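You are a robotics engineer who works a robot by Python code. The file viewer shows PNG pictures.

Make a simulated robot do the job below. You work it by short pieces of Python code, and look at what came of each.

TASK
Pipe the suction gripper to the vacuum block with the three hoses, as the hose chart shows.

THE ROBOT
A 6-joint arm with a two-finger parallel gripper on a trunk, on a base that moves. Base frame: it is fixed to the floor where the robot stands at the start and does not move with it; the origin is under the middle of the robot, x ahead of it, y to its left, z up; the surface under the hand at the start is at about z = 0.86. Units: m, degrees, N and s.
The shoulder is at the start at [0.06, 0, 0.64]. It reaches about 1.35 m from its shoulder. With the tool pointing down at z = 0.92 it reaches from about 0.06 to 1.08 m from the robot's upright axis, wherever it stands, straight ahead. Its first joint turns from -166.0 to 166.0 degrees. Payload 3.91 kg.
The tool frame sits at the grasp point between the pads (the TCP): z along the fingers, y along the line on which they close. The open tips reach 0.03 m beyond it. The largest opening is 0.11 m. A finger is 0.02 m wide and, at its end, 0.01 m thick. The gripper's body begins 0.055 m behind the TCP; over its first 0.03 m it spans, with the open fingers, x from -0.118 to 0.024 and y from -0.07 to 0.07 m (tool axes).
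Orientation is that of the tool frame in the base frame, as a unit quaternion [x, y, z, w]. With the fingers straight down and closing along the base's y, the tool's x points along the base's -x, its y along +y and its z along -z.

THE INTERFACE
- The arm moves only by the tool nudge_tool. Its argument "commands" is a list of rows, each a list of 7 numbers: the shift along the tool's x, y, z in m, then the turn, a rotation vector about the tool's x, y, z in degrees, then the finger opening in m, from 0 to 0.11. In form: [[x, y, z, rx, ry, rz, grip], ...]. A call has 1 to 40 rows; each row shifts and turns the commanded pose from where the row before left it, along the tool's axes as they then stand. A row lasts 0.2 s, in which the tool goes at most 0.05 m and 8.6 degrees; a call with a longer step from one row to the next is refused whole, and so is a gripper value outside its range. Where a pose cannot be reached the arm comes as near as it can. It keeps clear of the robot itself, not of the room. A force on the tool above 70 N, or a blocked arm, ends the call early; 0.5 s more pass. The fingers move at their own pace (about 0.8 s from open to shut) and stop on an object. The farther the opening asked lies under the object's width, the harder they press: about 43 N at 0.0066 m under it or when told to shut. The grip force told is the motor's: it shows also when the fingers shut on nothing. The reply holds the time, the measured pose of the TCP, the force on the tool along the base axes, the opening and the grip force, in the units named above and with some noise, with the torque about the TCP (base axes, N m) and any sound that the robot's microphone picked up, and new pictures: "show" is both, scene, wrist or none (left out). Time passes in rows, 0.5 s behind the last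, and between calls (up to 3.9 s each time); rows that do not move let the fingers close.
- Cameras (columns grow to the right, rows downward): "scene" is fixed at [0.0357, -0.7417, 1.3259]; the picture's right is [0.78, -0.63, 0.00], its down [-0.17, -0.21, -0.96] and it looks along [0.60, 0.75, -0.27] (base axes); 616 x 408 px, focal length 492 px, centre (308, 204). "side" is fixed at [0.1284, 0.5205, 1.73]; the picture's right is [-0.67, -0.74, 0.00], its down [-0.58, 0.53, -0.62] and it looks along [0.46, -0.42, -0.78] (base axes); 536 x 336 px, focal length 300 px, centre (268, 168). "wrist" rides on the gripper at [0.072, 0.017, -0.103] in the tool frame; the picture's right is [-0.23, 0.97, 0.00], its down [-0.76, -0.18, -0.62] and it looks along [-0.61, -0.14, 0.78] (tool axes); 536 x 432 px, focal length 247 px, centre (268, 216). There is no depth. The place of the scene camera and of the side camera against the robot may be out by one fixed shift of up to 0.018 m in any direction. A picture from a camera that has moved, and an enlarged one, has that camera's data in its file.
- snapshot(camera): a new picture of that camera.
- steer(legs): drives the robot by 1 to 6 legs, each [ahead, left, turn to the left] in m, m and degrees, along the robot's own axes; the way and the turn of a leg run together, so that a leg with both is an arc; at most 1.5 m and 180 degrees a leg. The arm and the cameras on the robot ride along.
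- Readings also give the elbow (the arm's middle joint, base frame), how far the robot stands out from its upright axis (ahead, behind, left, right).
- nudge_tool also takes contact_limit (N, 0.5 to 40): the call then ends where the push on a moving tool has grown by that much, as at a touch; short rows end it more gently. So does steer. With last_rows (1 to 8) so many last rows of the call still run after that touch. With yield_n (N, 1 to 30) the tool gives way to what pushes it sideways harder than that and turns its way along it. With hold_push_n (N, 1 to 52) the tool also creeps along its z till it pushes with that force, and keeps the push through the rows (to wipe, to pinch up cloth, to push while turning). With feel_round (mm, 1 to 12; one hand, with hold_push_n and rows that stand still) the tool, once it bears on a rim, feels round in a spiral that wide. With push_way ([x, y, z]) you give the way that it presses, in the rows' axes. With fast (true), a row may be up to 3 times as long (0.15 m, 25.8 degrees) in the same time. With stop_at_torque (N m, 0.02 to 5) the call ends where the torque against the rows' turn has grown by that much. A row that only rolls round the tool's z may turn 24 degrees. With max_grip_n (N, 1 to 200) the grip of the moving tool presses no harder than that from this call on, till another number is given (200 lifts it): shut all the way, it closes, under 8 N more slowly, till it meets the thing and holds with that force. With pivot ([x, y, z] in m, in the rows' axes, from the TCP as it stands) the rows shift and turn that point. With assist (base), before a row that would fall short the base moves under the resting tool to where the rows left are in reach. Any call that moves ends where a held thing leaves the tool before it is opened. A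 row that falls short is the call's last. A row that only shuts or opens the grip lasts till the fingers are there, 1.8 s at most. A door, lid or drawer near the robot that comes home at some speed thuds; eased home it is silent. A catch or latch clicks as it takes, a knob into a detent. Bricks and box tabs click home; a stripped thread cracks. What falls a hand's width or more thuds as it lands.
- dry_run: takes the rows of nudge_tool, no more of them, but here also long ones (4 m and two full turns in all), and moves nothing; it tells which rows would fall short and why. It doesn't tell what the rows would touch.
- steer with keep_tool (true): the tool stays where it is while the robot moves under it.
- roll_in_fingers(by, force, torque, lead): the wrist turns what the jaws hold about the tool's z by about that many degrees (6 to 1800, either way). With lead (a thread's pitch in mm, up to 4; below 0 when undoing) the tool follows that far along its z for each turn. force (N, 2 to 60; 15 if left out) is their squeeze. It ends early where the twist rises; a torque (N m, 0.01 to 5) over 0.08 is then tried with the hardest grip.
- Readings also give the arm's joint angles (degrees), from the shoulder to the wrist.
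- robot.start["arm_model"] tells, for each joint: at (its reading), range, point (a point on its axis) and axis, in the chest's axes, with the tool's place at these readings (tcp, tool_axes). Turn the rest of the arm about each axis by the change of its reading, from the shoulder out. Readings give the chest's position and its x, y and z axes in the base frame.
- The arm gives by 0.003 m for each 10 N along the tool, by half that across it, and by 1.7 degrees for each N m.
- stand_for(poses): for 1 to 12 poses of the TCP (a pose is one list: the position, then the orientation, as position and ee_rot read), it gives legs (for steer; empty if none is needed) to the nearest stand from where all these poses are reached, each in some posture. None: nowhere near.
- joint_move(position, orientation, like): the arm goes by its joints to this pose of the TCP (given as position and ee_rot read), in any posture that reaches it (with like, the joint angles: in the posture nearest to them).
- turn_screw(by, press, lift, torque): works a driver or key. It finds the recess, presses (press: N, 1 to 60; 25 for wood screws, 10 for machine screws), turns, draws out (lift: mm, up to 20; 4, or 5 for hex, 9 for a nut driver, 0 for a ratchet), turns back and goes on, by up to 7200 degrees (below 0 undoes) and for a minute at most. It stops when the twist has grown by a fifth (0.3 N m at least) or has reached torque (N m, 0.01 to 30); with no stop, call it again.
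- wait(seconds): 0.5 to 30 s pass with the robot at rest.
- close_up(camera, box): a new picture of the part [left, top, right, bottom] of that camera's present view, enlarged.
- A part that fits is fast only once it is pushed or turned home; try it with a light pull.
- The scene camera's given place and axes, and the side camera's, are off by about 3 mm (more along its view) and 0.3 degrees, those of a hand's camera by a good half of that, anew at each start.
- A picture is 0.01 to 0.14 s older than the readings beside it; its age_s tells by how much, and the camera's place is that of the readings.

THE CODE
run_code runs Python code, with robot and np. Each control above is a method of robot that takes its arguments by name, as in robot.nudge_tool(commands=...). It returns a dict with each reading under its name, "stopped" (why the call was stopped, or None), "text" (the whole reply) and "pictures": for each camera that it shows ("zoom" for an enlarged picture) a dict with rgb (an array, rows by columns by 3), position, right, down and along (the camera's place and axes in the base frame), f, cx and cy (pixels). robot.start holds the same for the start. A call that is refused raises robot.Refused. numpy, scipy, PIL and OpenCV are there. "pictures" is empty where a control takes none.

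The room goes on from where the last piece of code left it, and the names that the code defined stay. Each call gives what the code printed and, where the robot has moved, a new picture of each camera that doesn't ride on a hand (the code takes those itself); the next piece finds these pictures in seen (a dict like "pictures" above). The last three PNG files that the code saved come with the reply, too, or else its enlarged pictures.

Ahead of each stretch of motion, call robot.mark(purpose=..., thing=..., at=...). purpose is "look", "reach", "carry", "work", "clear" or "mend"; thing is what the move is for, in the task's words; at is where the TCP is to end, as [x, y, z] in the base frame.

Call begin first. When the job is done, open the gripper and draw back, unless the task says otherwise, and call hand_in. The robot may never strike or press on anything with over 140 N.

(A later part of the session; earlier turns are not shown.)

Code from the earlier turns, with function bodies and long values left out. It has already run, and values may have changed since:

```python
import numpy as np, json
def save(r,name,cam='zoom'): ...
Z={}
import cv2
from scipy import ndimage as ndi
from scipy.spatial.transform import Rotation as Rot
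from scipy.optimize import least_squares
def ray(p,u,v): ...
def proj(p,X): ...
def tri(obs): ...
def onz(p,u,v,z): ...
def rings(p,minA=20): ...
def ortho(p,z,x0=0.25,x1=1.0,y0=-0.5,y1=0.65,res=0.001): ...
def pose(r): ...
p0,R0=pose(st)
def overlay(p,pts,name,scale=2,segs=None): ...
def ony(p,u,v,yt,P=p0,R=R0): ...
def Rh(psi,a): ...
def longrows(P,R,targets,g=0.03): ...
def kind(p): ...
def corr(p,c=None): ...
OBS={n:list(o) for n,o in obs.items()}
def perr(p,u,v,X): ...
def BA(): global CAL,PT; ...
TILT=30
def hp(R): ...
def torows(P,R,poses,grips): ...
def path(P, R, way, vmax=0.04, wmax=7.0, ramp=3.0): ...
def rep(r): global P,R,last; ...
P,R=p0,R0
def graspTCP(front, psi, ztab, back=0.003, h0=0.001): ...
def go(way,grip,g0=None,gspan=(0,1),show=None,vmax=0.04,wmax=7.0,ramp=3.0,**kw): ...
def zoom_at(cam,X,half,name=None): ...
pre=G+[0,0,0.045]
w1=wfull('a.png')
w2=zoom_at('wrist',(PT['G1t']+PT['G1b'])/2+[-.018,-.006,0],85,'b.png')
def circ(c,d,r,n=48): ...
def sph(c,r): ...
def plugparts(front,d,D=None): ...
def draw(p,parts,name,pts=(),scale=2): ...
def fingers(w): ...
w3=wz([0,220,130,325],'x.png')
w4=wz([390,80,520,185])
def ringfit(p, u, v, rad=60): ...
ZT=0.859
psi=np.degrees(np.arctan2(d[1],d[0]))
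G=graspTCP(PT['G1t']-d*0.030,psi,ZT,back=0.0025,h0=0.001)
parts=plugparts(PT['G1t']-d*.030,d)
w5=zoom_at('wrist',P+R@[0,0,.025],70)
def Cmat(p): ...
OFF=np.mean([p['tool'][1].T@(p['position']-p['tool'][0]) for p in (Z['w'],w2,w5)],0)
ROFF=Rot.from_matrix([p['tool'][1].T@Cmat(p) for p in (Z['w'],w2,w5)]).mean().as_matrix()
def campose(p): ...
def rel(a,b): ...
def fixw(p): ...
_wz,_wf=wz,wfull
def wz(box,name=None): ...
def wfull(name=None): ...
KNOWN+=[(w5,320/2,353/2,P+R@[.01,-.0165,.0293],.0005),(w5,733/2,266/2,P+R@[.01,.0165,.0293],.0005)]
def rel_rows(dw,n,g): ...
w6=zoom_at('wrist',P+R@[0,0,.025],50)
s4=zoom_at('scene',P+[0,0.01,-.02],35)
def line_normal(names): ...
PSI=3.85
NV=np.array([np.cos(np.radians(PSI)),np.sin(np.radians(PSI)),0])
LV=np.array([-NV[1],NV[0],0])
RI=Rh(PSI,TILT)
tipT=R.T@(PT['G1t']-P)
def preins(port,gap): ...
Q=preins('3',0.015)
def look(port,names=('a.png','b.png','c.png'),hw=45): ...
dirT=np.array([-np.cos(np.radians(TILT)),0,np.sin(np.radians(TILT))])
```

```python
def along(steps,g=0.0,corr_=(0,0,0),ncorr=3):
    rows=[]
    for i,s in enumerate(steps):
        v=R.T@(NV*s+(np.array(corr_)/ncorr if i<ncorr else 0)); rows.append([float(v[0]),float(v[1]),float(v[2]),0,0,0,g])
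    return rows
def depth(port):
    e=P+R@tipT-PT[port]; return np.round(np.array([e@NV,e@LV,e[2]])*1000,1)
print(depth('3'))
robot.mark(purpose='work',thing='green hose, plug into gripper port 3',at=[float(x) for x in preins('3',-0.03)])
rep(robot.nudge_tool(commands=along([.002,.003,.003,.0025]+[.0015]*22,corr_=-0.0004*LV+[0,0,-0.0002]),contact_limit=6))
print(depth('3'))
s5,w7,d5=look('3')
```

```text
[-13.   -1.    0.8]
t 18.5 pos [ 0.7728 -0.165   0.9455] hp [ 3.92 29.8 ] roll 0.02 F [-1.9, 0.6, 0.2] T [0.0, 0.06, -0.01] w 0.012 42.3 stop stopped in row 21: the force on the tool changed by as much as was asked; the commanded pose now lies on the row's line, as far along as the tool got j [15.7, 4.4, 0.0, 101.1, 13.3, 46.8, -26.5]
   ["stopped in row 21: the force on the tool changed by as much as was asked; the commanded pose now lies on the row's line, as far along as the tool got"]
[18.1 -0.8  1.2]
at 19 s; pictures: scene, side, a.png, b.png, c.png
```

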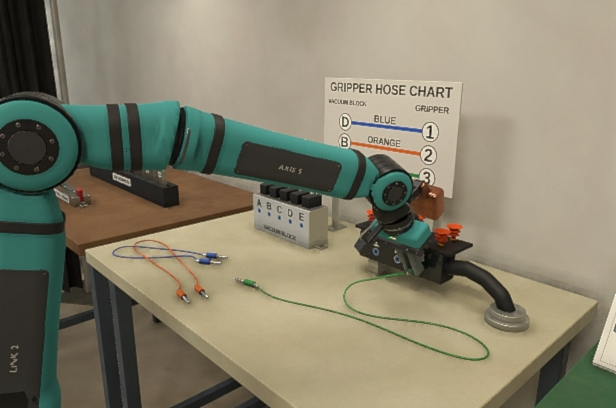

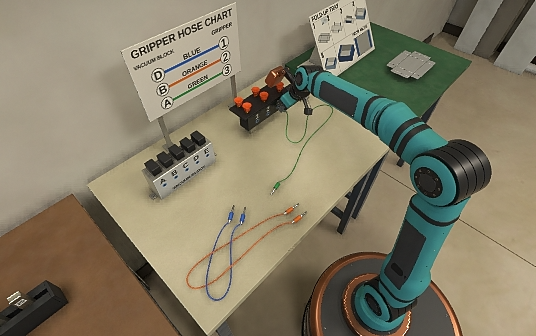

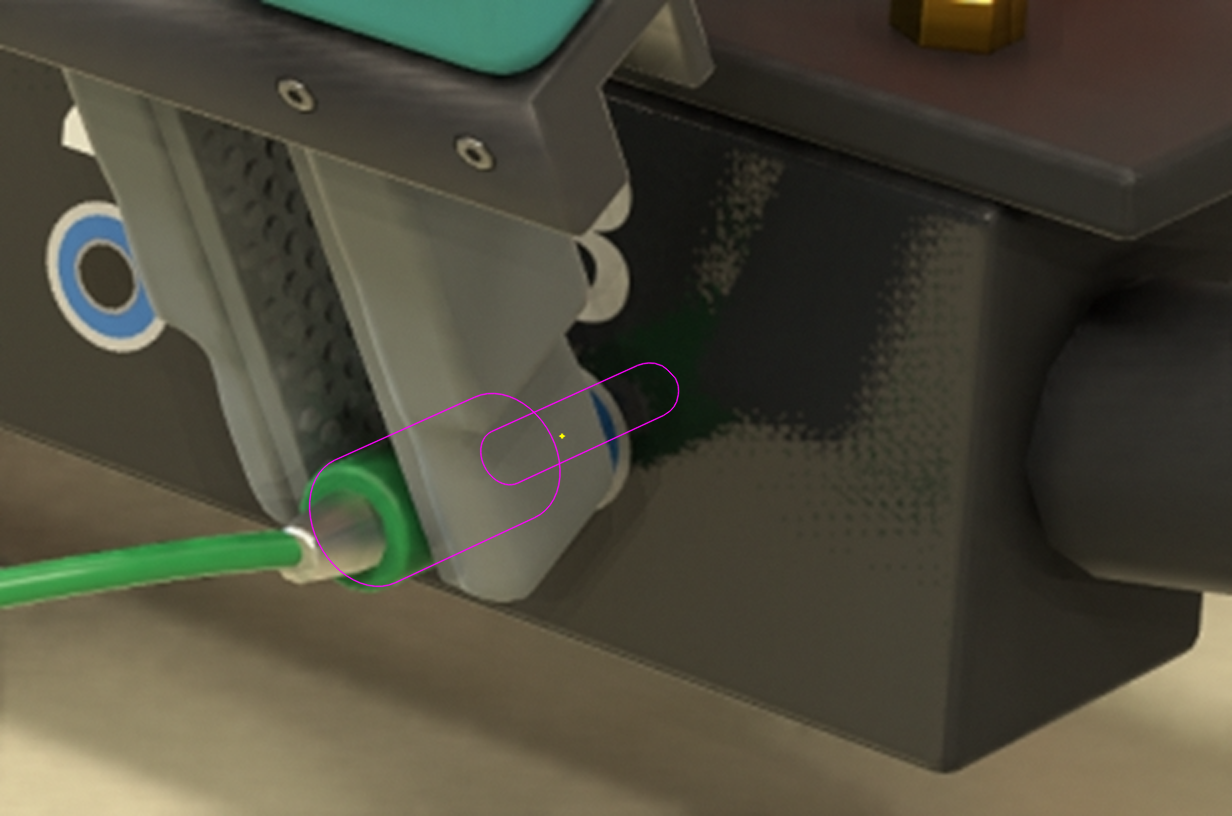

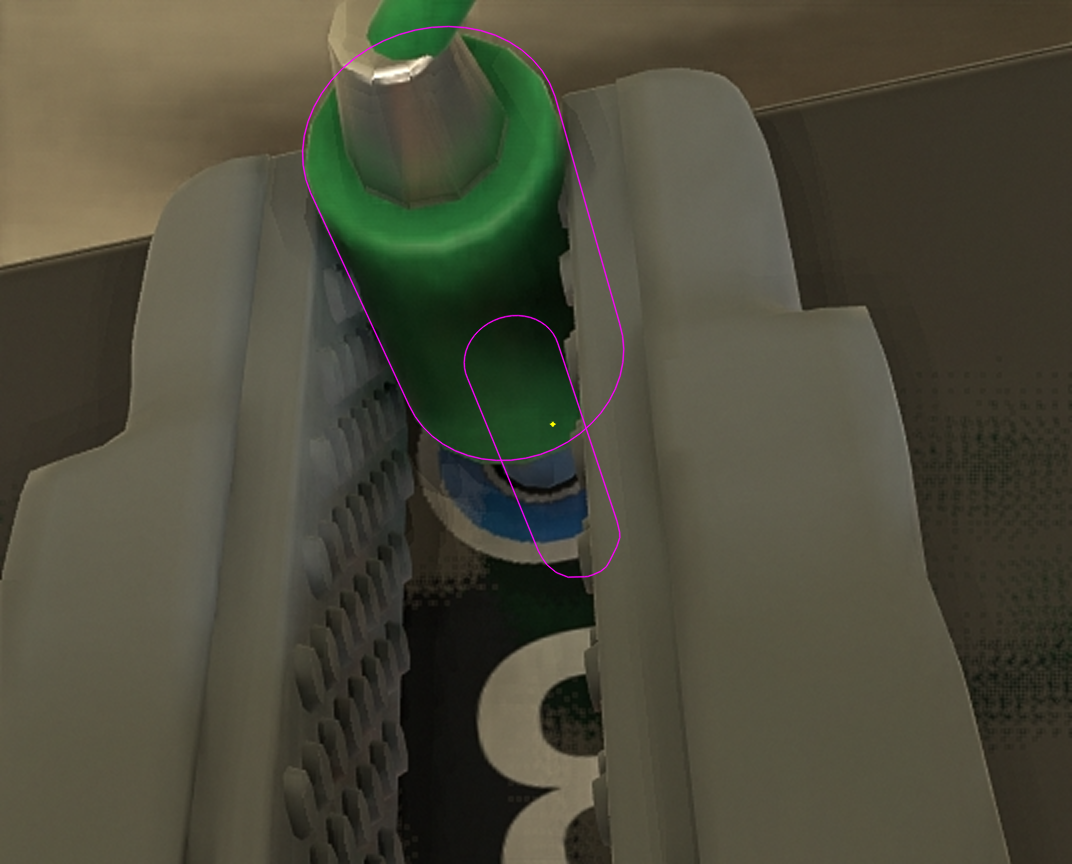

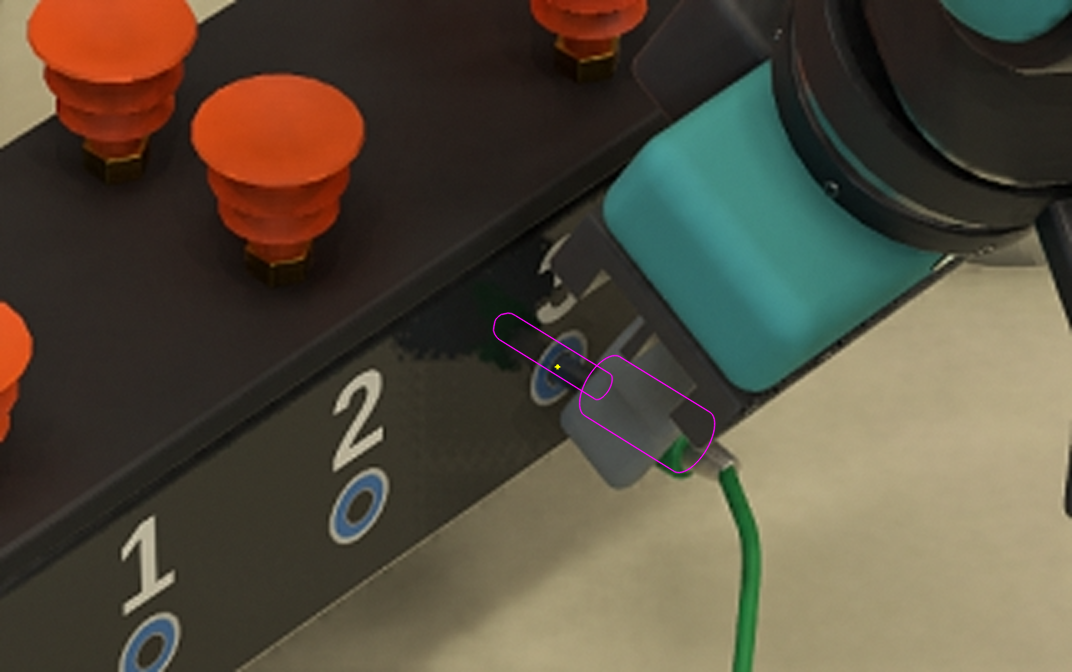

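```python
a=robot.close_up(camera='scene',box=[375,170,480,260]);save(a,'a.png')
a=robot.close_up(camera='side',box=[245,58,315,115]);save(a,'b.png')
for x,z in[(-.085,-.036),(-.10,-.036),(-.12,-.04)]: print(P+R@[x,0,z])
```

```text
[ 0.8285 -0.1612  1.019 ]
[ 0.8415 -0.1603  1.0264]
[ 0.8569 -0.1593  1.0398]
at 19 s; pictures: a.png, b.png
```

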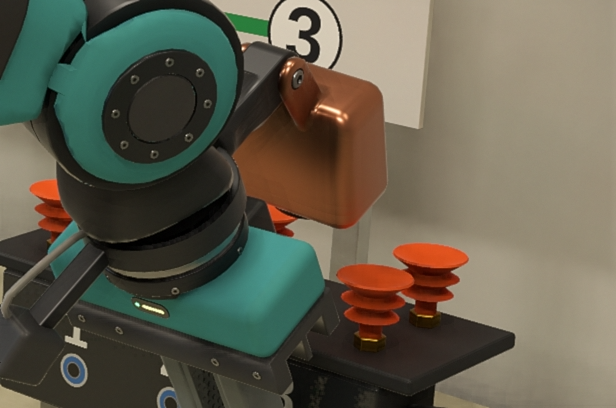

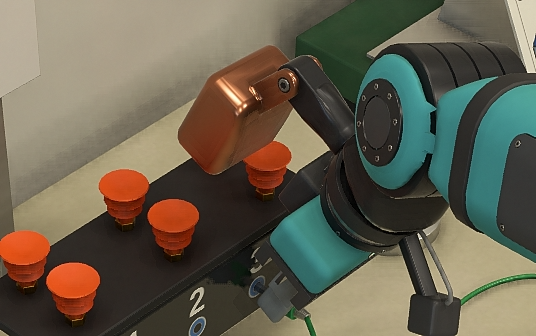

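```python
rep(robot.nudge_tool(commands=along([.001]*17),contact_limit=25))
print(depth('3'))
s5,w7,d5=look('3')
```

```text
t 22.2 pos [ 0.7862 -0.1642  0.945 ] hp [ 4.28 28.85] roll 0.08 F [-23.3, 2.8, -2.5] T [0.06, 0.6, 0.05] w 0.012 42.7 stop None j [15.3, 5.9, 0.0, 99.2, 12.6, 48.1, -25.7]
   ['heard: snap']
[31.1 -0.5 -0.2]
at 22 s; pictures: scene, side, a.png, b.png, c.png
```

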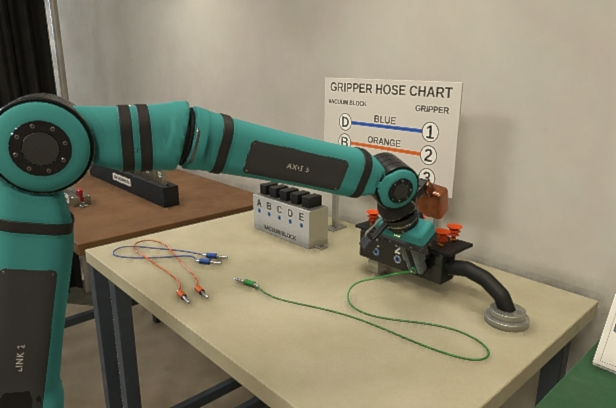

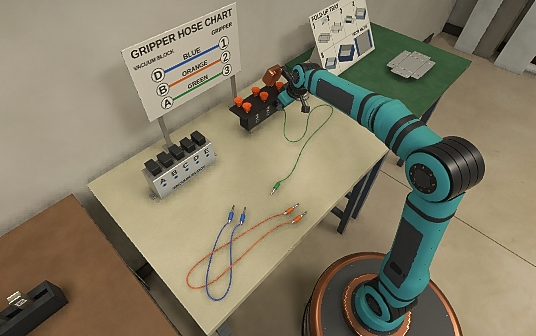

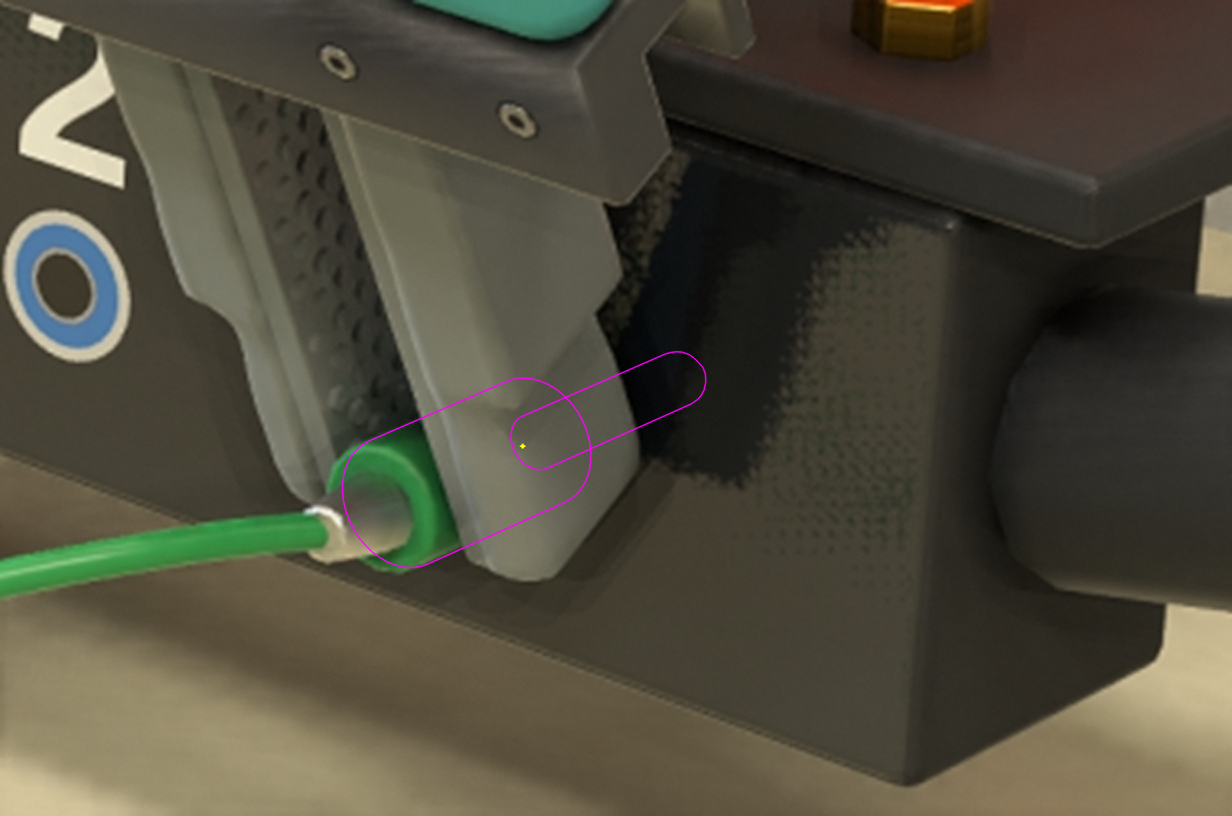

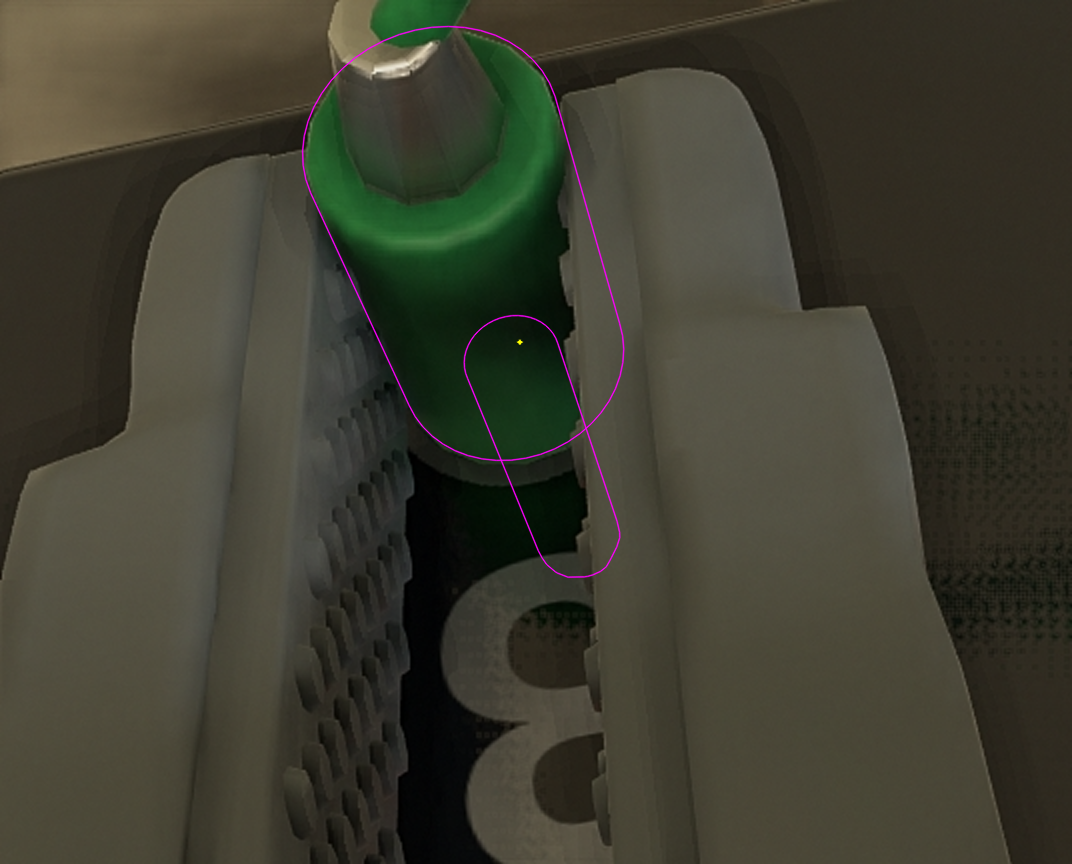

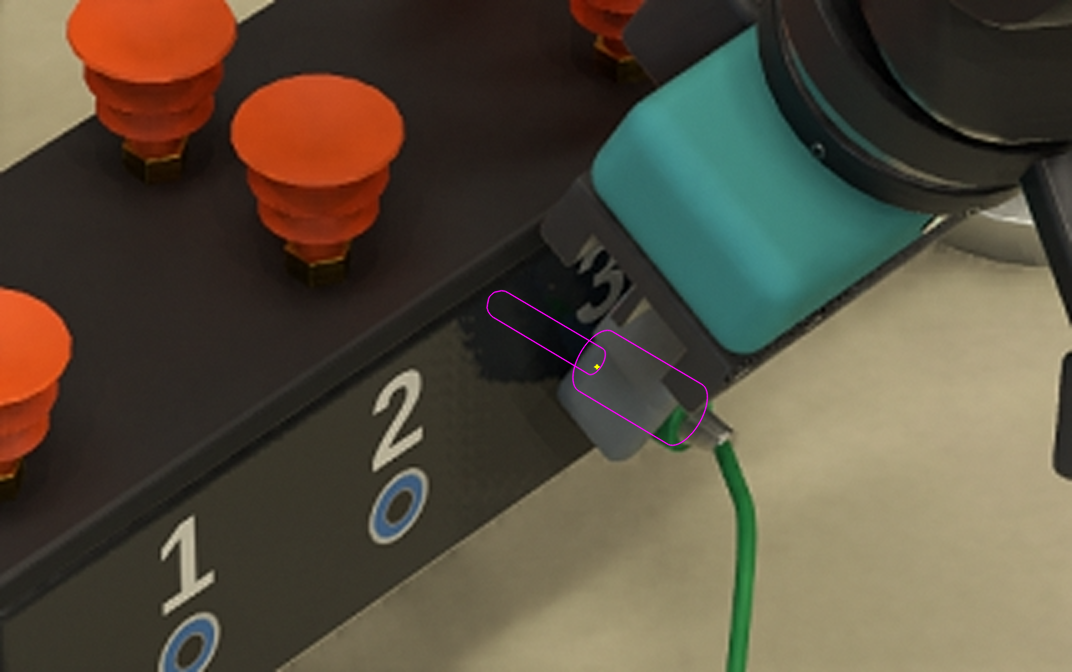

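```python
rep(robot.nudge_tool(commands=along([-.002,-.002,-.0009,0,0,0])))
print(depth('3'))
w=zoom_at('wrist',P+R@(tipT-dirT*.02),50,'a.png')
```

```text
t 23.4 pos [ 0.7859 -0.1642  0.9447] hp [ 4.17 29.33] roll 0.09 F [-4.6, 2.6, -1.0] T [0.04, 0.15, 0.06] w 0.012 42.7 stop None j [15.4, 5.6, 0.0, 99.7, 13.0, 47.3, -26.1]
   ['mean force: [-5.55, 1.53, -0.86]']
[31.  -0.6 -0.1]
at 23 s; pictures: scene, side, a.png
```

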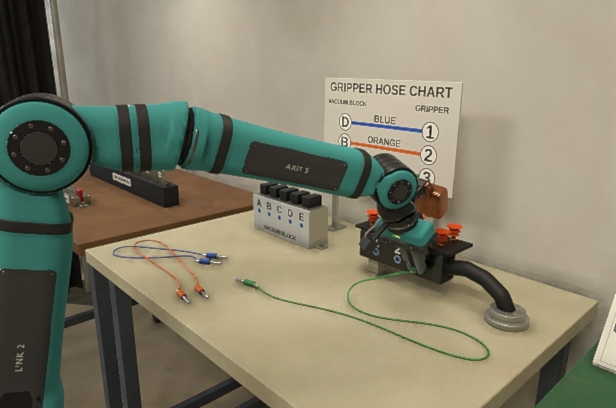

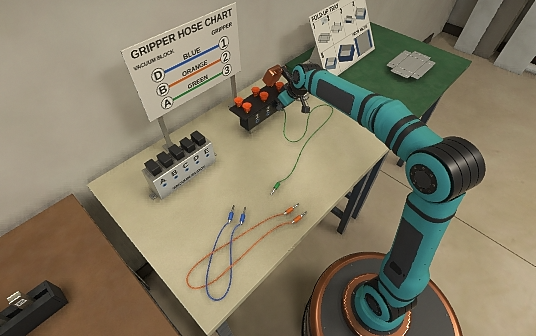

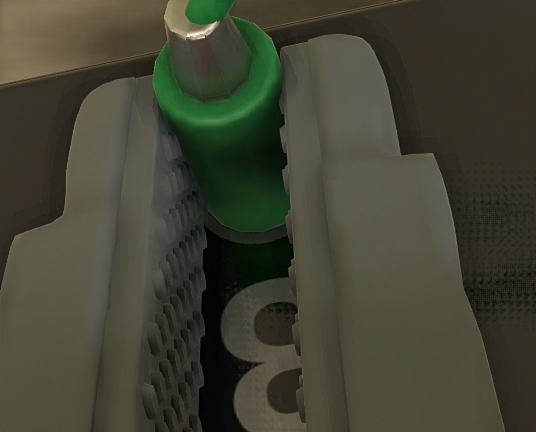

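```python
rep(robot.nudge_tool(commands=along([-.0013,-.0012,0,0,0])))
print(depth('3'))
w=zoom_at('wrist',P+R@(tipT-dirT*.02),50,'a.png')
```

```text
t 24.5 pos [ 0.7837 -0.1639  0.9448] hp [ 3.92 29.94] roll 0.02 F [4.1, 0.1, -0.2] T [0.03, -0.07, 0.0] w 0.012 43.2 stop None j [15.4, 5.3, 0.0, 100.1, 13.3, 46.7, -26.2]
   ['mean force: [3.65, 0.46, -0.27]']
[29.1 -0.4  0.6]
at 25 s; pictures: scene, side, a.png
```

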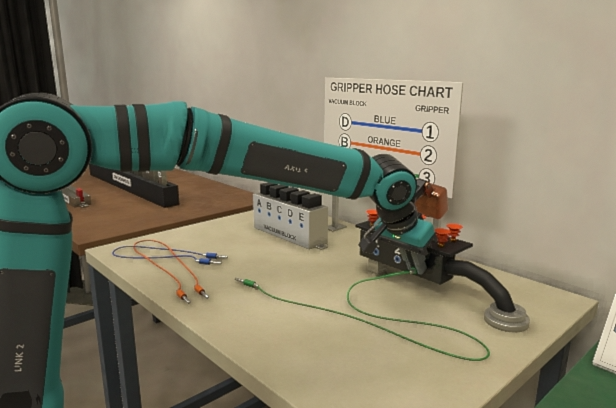

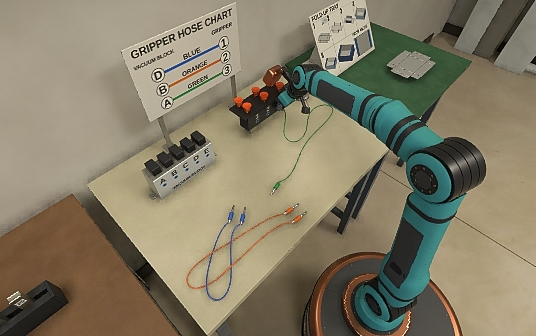

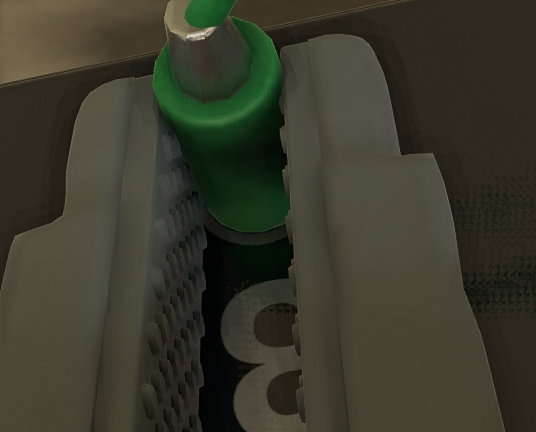

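```python
def cmask(p,col):
    hsv=cv2.cvtColor(cv2.GaussianBlur(p['rgb'],(0,0),0.8),cv2.COLOR_RGB2HSV).astype(int);h,s,v=hsv[...,0]*2,hsv[...,1],hsv[...,2]
    if col=='G': return (h>85)&(h<160)&(s>90)&(v>12)
    if col=='B': return (h>195)&(h<250)&(s>90)&(v>15)
    return (h<30)&(s>170)&(v>25)
def hvec(psi,pitch=0): return np.array([np.cos(np.radians(psi))*np.cos(np.radians(pitch)),np.sin(np.radians(psi))*np.cos(np.radians(pitch)),np.sin(np.radians(pitch))])
DIRS=np.stack([np.cos(np.linspace(0,2*np.pi,32,endpoint=False)),np.sin(np.linspace(0,2*np.pi,32,endpoint=False))],1)
def sleeve_pts(front,d):
    b=0.0006
    return np.vstack([circ(front,d,.007-b),circ(front-d*b,d,.007),circ(front-d*(.025-b),d,.007),circ(front-d*.025,d,.007-b)])
def sleeve_obs(p,col,front,d):
    q=corr(p); c=front-d*.0125; sc=q['f']/((c-q['position'])@q['along'])
    m=cmask(p,col); k=int(sc*.0055)|1
    mo=cv2.morphologyEx(m.astype(np.uint8),cv2.MORPH_OPEN,cv2.getStructuringElement(cv2.MORPH_ELLIPSE,(k,k)))
    l,n=ndi.label(mo); uv=proj(q,c)
    cs=np.array(ndi.center_of_mass(mo,l,range(1,n+1)))[:,::-1]; i=np.argmin(np.linalg.norm(cs-uv,axis=1))+1
    mm=ndi.binary_dilation(l==i,iterations=max(1,int(sc*.0012)))&m
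    ys,xs=np.nonzero(mm); return q,(np.stack([xs+.5,ys+.5],1)@DIRS.T).max(0)+.4,sc
def fitplug(views,col,front,psi,free_z=False,z=0.8662):
    O=[sleeve_obs(p,col,front,hvec(psi)) for p in views]
    def unpack(x): return np.array([x[0]/1e3,x[1]/1e3,x[3]/1e3 if free_z else z]),hvec(x[2],x[4] if free_z else 0)
    def f(x):
        fr,d=unpack(x); S=sleeve_pts(fr,d)
        return np.concatenate([((proj(q,S)@DIRS.T).max(0)-h)/sc*1e3 for q,h,sc in O]+[[(x[3]-z*1e3)*.05,x[4]*.05]])
    s=least_squares(f,[front[0]*1e3,front[1]*1e3,psi,z*1e3,0],loss='soft_l1',f_scale=.3)
    fr,d=unpack(s.x); print('front',fr,'psi %.1f pitch %.1f rms %.2f'%(s.x[2],s.x[4],np.sqrt(np.mean(s.fun**2))))
    return fr,s.x[2]
def guess(n):
    d=PT[n+'t']-PT[n+'b'];d/=np.linalg.norm(d);return PT[n+'t']-d*.03,np.degrees(np.arctan2(d[1],d[0]))
def locate(col,fr,ps,cams=('scene','side')):
    V=[zoom_at(c,fr-hvec(ps)*.005,{'scene':40,'side':32,'wrist':75}[c]) for c in cams]
    if len(V)>1:
        for v in V: fitplug([v],col,fr,ps)
    fr,ps=fitplug(V,col,fr,ps)
    for v,n in zip(V,'abc'): draw(v,plugparts(fr,hvec(ps)),n+'.png',scale=1.5)
    return fr,ps,V
print(guess('G2'))
fr,ps,V=locate('G',*guess('G2'))
```

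```text
(array([0.5433, 0.1006, 0.8664]), np.float64(108.76577335704106))
front [0.545  0.1037 0.8662] psi 103.5 pitch 0.0 rms 0.74
front [0.544  0.0996 0.8662] psi 108.2 pitch 0.0 rms 0.42
front [0.5437 0.1004 0.8662] psi 107.5 pitch 0.0 rms 1.19
at 25 s; pictures: a.png, b.png
```

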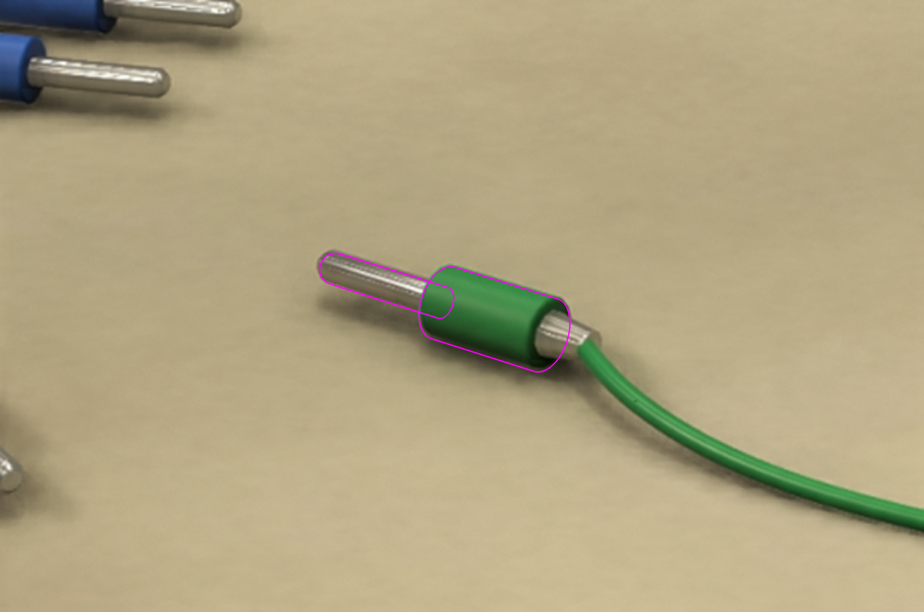

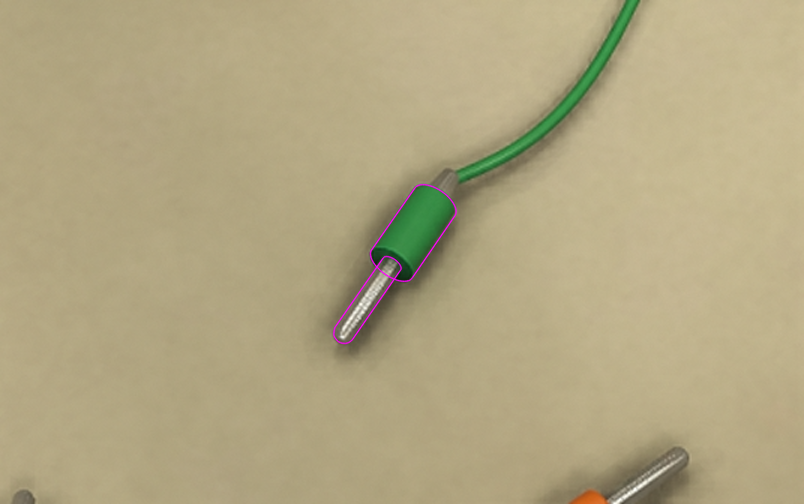

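```python
def release_and_reach(G,psi,mid,thing,old,hover=0.022,gopen=0.032):
    robot.mark(purpose='clear',thing=old,at=[float(x) for x in P-NV*0.03+[0,0,0.04]])
    rep(robot.nudge_tool(commands=[[0,0,0,0,0,0,gopen]]))
    robot.mark(purpose='reach',thing=thing,at=[float(x) for x in G])
    go([(P-NV*0.025+[0,0,0.035],PSI,TILT)]+mid+[(G+[0,0,hover],psi,TILT)],gopen,vmax=0.04,wmax=7.5)
fr,ps=guess('G2'); G=graspTCP(fr,ps,ZT,back=0.0025,h0=0.001)
release_and_reach(G,ps,[((0.63,-0.02,0.99),60,TILT),(G+[0.008,-0.012,0.05],ps-8,TILT)],'green hose, second plug','green hose, plug in gripper port 3')
fr2,ps2,V=locate('G',fr,ps,('wrist',))
zoom_at('scene',PT['3']-NV*.01,30,'b.png');
```

```text
t 25.7 pos [ 0.7839 -0.1638  0.9443] hp [ 4.06 29.8 ] roll 0.11 F [-1.1, -0.6, -0.3] T [0.03, 0.0, 0.0] w 0.0321 0.1 stop None j [15.4, 5.4, 0.0, 100.0, 13.2, 46.7, -26.2]
   ['mean force: [0.13, 0.14, 0.3]']
t 29.8 pos [0.551 0.077 0.914] hp [108.54  29.99] roll 0.01 F [0.7, 1.7, 0.3] T [0.0, 0.01, 0.01] w 0.0321 0.1 stop None j [2.3, -5.4, 0.0, 115.2, 28.1, 82.5, -117.6]
front [0.5427 0.1074 0.8662] psi 107.0 pitch 0.0 rms 1.35
at 30 s; pictures: scene, side, a.png, b.png
```

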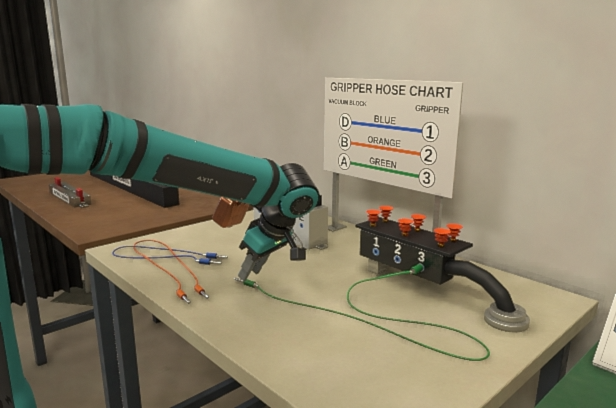

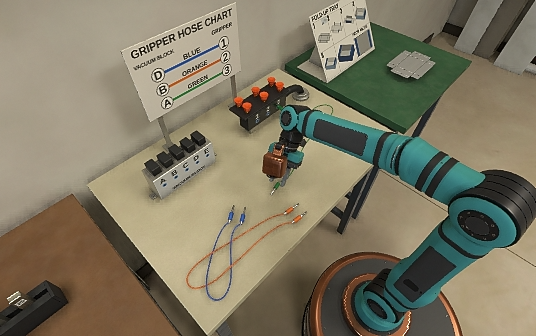

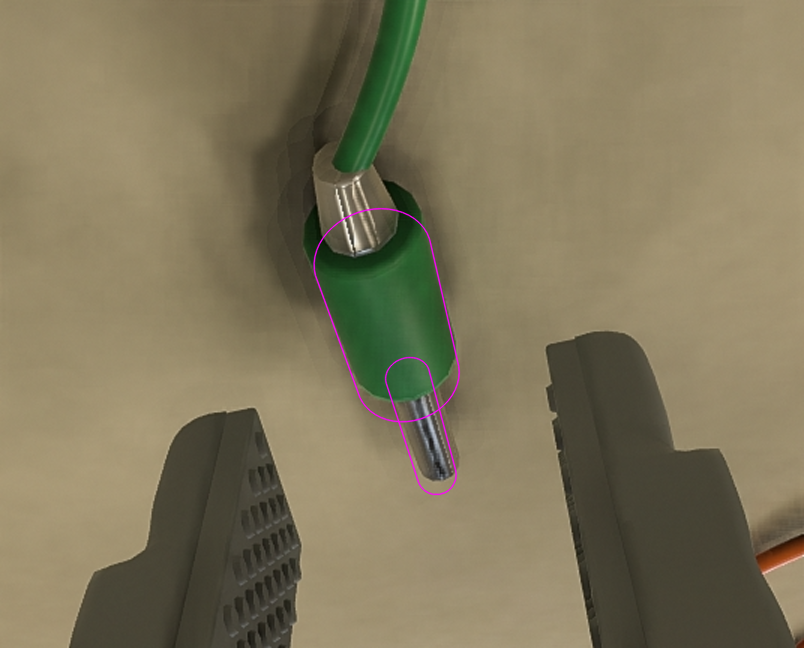

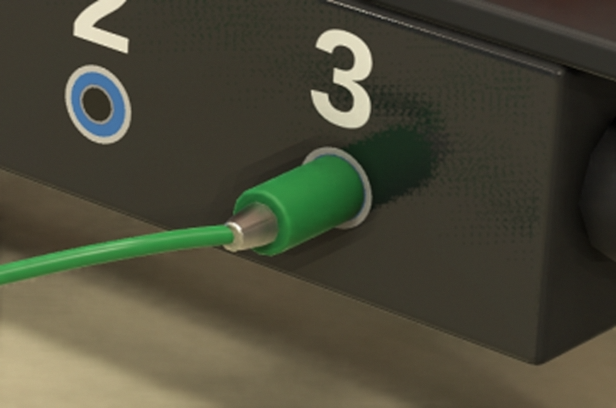

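```python
def fitplug(views,col,front,psi,free_z=False,z=0.8662,wpsi=0.0):
    O=[]
    for p in views:
        d=hvec(psi); q,h,sc=sleeve_obs(p,col,front,d); c=front-d*.0125
        view=(c-q['position']);view/=np.linalg.norm(view); near=-np.sign(view@d)*d
        e=proj(q,c+near*.005)-proj(q,c); e/=np.linalg.norm(e)
        use=(DIRS@e<0.15) if abs(view@d)>0.35 else np.ones(len(DIRS),bool)
        O.append((q,h,sc,use))
    def unpack(x): return np.array([x[0]/1e3,x[1]/1e3,x[3]/1e3 if free_z else z]),hvec(x[2],x[4] if free_z else 0)
    def f(x):
        fr,d=unpack(x); S=sleeve_pts(fr,d)
        return np.concatenate([(((proj(q,S)@DIRS.T).max(0)-h)/sc*1e3)[use] for q,h,sc,use in O]+[[(x[3]-z*1e3)*.05,x[4]*.05,(x[2]-psi)*wpsi]])
    s=least_squares(f,[front[0]*1e3,front[1]*1e3,psi,z*1e3,0],loss='soft_l1',f_scale=.3)
    fr,d=unpack(s.x); print('front',fr,'psi %.1f pitch %.1f rms %.2f'%(s.x[2],s.x[4],np.sqrt(np.mean(s.fun**2))))
    return fr,s.x[2]
print(fr,ps)
fr2,ps2=fitplug(V,'G',fr,ps,wpsi=.3)
draw(V[0],plugparts(fr,hvec(ps)),'a.png',scale=1.5);draw(V[0],plugparts(fr2,hvec(ps2)),'b.png',scale=1.5)
```

```text
[0.5433 0.1006 0.8664] 108.76577335704106
front [0.5437 0.1031 0.8662] psi 108.2 pitch 0.0 rms 0.16
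at 30 s; pictures: a.png, b.png
```

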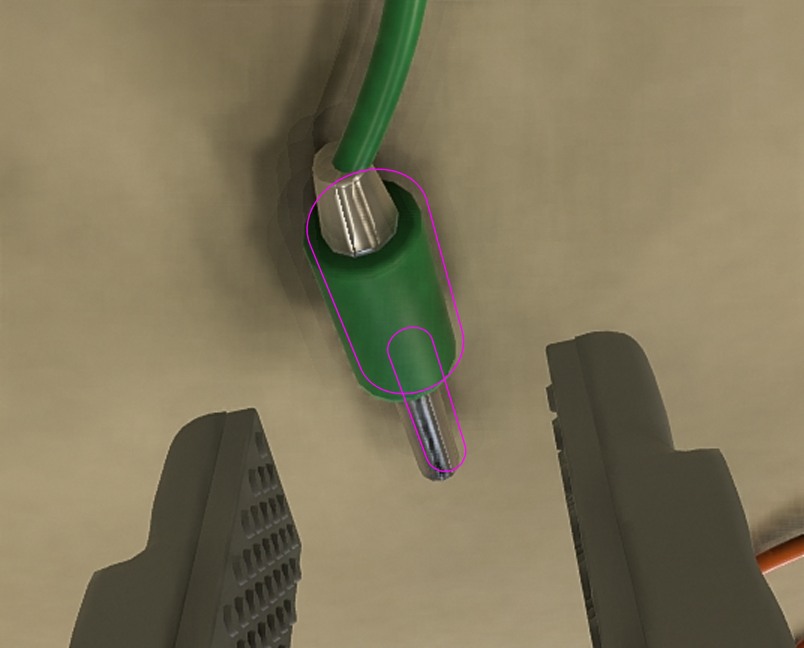

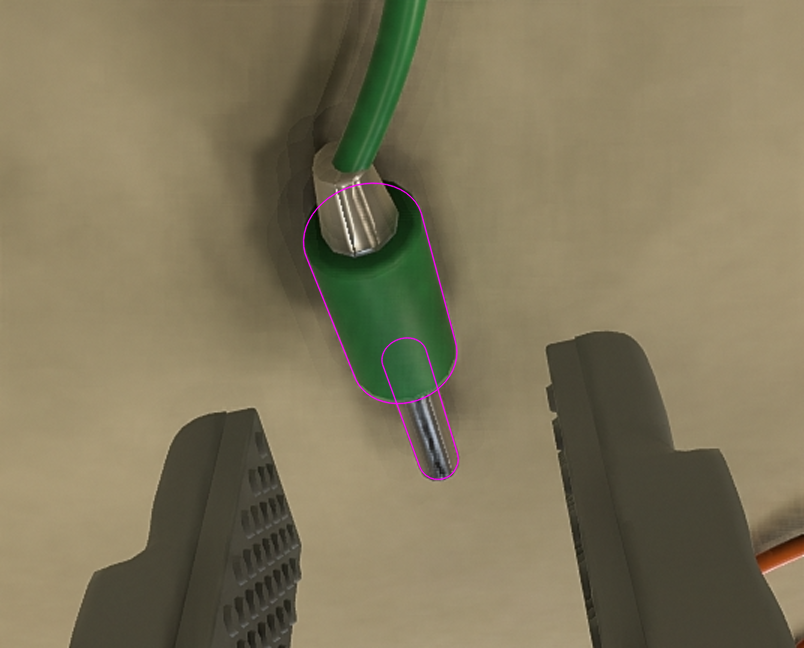

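```python
def descend_close(fr,ps,gopen=0.032):
    G=graspTCP(fr,ps,ZT,back=0.0027,h0=0.0009)
    rows=torows(P,R,(poses:=path(P,R,[(G,ps,TILT)],vmax=0.007,ramp=2)),[gopen]*len(poses))+[[0,0,0,0,0,0,gopen],[0,0,0,0,0,0,0.0]]
    print('aim',G); rep(robot.nudge_tool(commands=rows))
def inhand(fr,ps,name='a.png'):
    global tipT
    tipT=R.T@(fr+hvec(ps)*.03-P); print('tipT',tipT); tipT[1]=0
    tip=P+R@tipT; dd=R@dirT; parts=plugparts(tip-dd*.03,dd)
    w=zoom_at('wrist',P+R@(tipT-dirT*.035),50); draw(w,parts,name)
    s=zoom_at('scene',tip-dd*.03,30); draw(s,parts,'b.png')
    return w,s
frm=(fr+fr2)/2; psm=(ps+ps2)/2
descend_close(frm,psm)
w8,s8=inhand(frm,psm)
```

```text
aim [0.5519 0.0768 0.8909]
t 31.7 pos [0.5513 0.0755 0.8908] hp [108.37  29.9 ] roll -0.02 F [-1.4, 0.1, 2.2] T [0.01, 0.02, 0.04] w 0.0123 43.1 stop None j [2.4, -4.7, 0.0, 116.9, 28.2, 80.5, -118.7]
   ['mean force: [-0.84, -0.27, 1.45]']
tipT [-0.0376 -0.0008  0.0499]
at 32 s; pictures: scene, side, a.png, b.png
```

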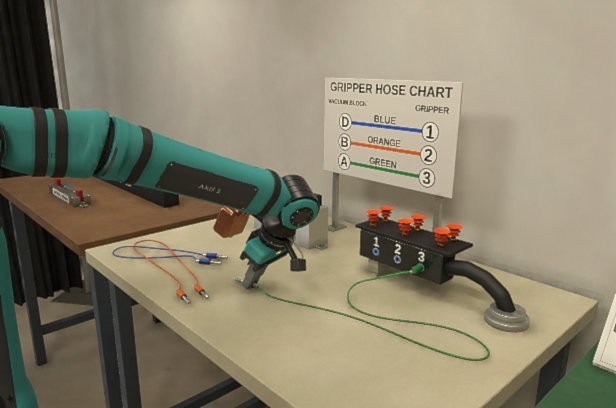

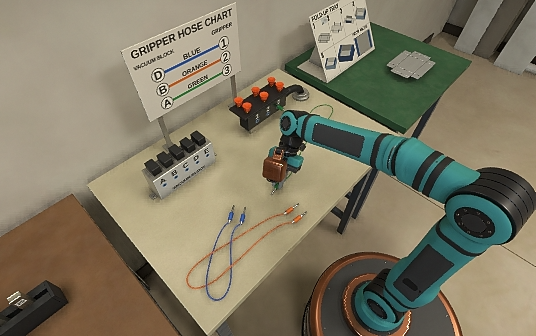

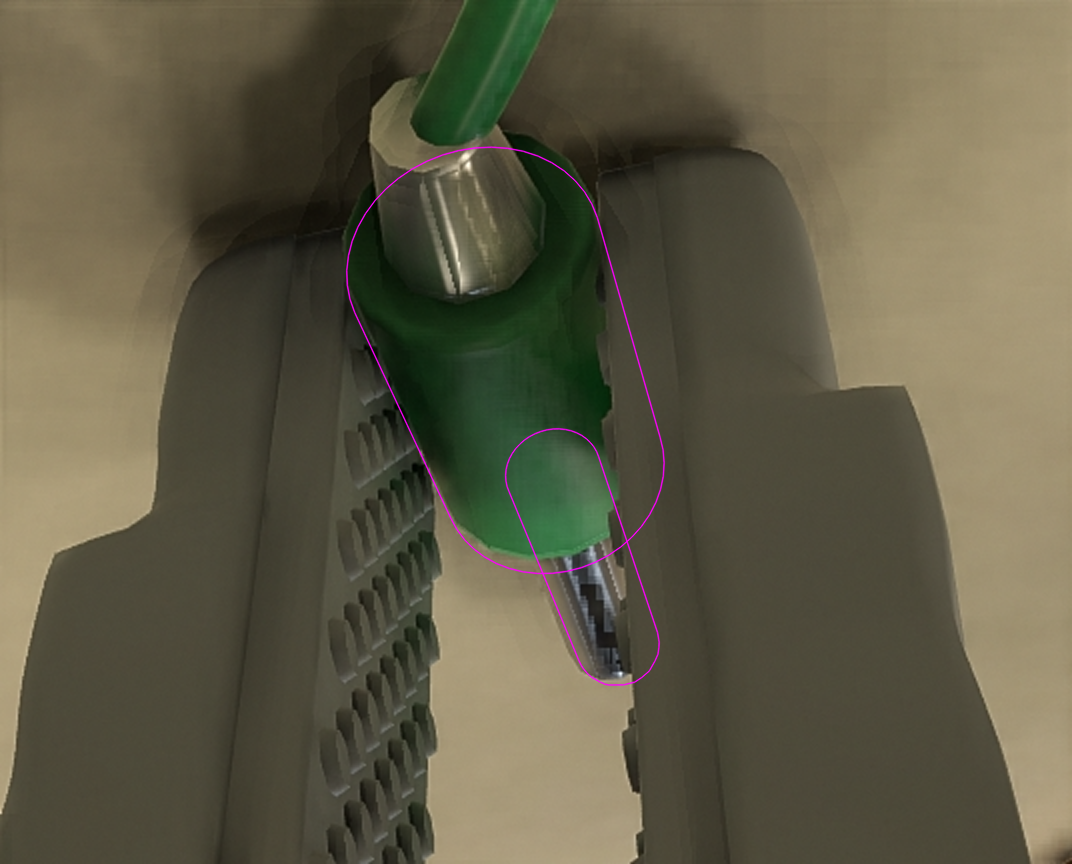

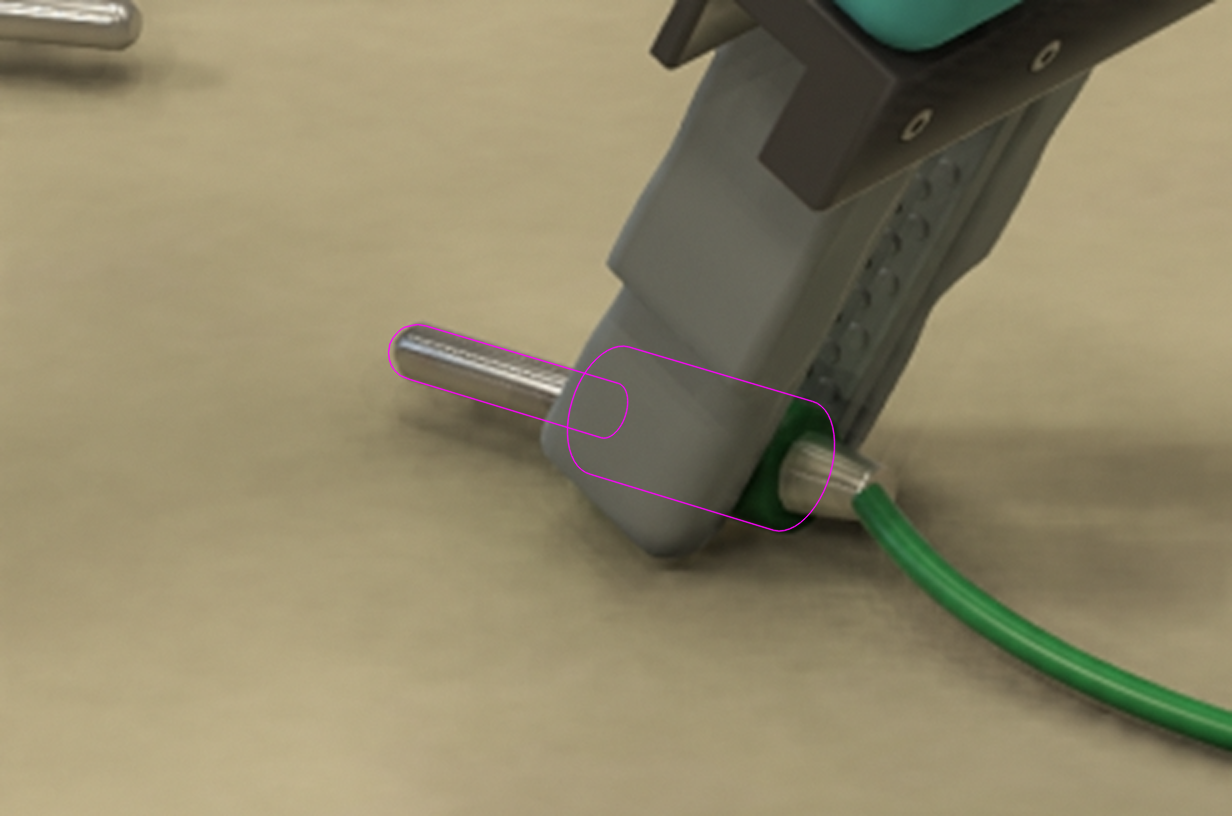

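```python
tipT=tipT-dirT*0.0015
Q=preins('A',0.014)+[0,0,0.0005]; print(Q)
robot.mark(purpose='carry',thing='green hose, second plug to vacuum block port A',at=[float(x) for x in preins('A',-0.03)])
go([(P+[0.004,0.006,0.035],105,TILT),((0.645,0.21,0.96),62,TILT),(Q+[-0.02,-0.025,0.008],14,TILT),(Q,PSI,TILT)],0.0,vmax=0.03,wmax=6.5)
print(depth('A'))
s5,w7,d5=look('A')
```

```text
[0.7031 0.3828 0.9429]
t 36.7 pos [0.7016 0.3855 0.9397] hp [ 4.33 29.68] roll -0.2 F [0.9, 0.6, -0.2] T [0.03, 0.0, 0.01] w 0.0123 42.6 stop None j [-35.0, 6.8, 0.0, 98.7, -19.6, 49.9, 40.1]
[-15.4   3.2  -3. ]
at 37 s; pictures: scene, side, a.png, b.png, c.png
```

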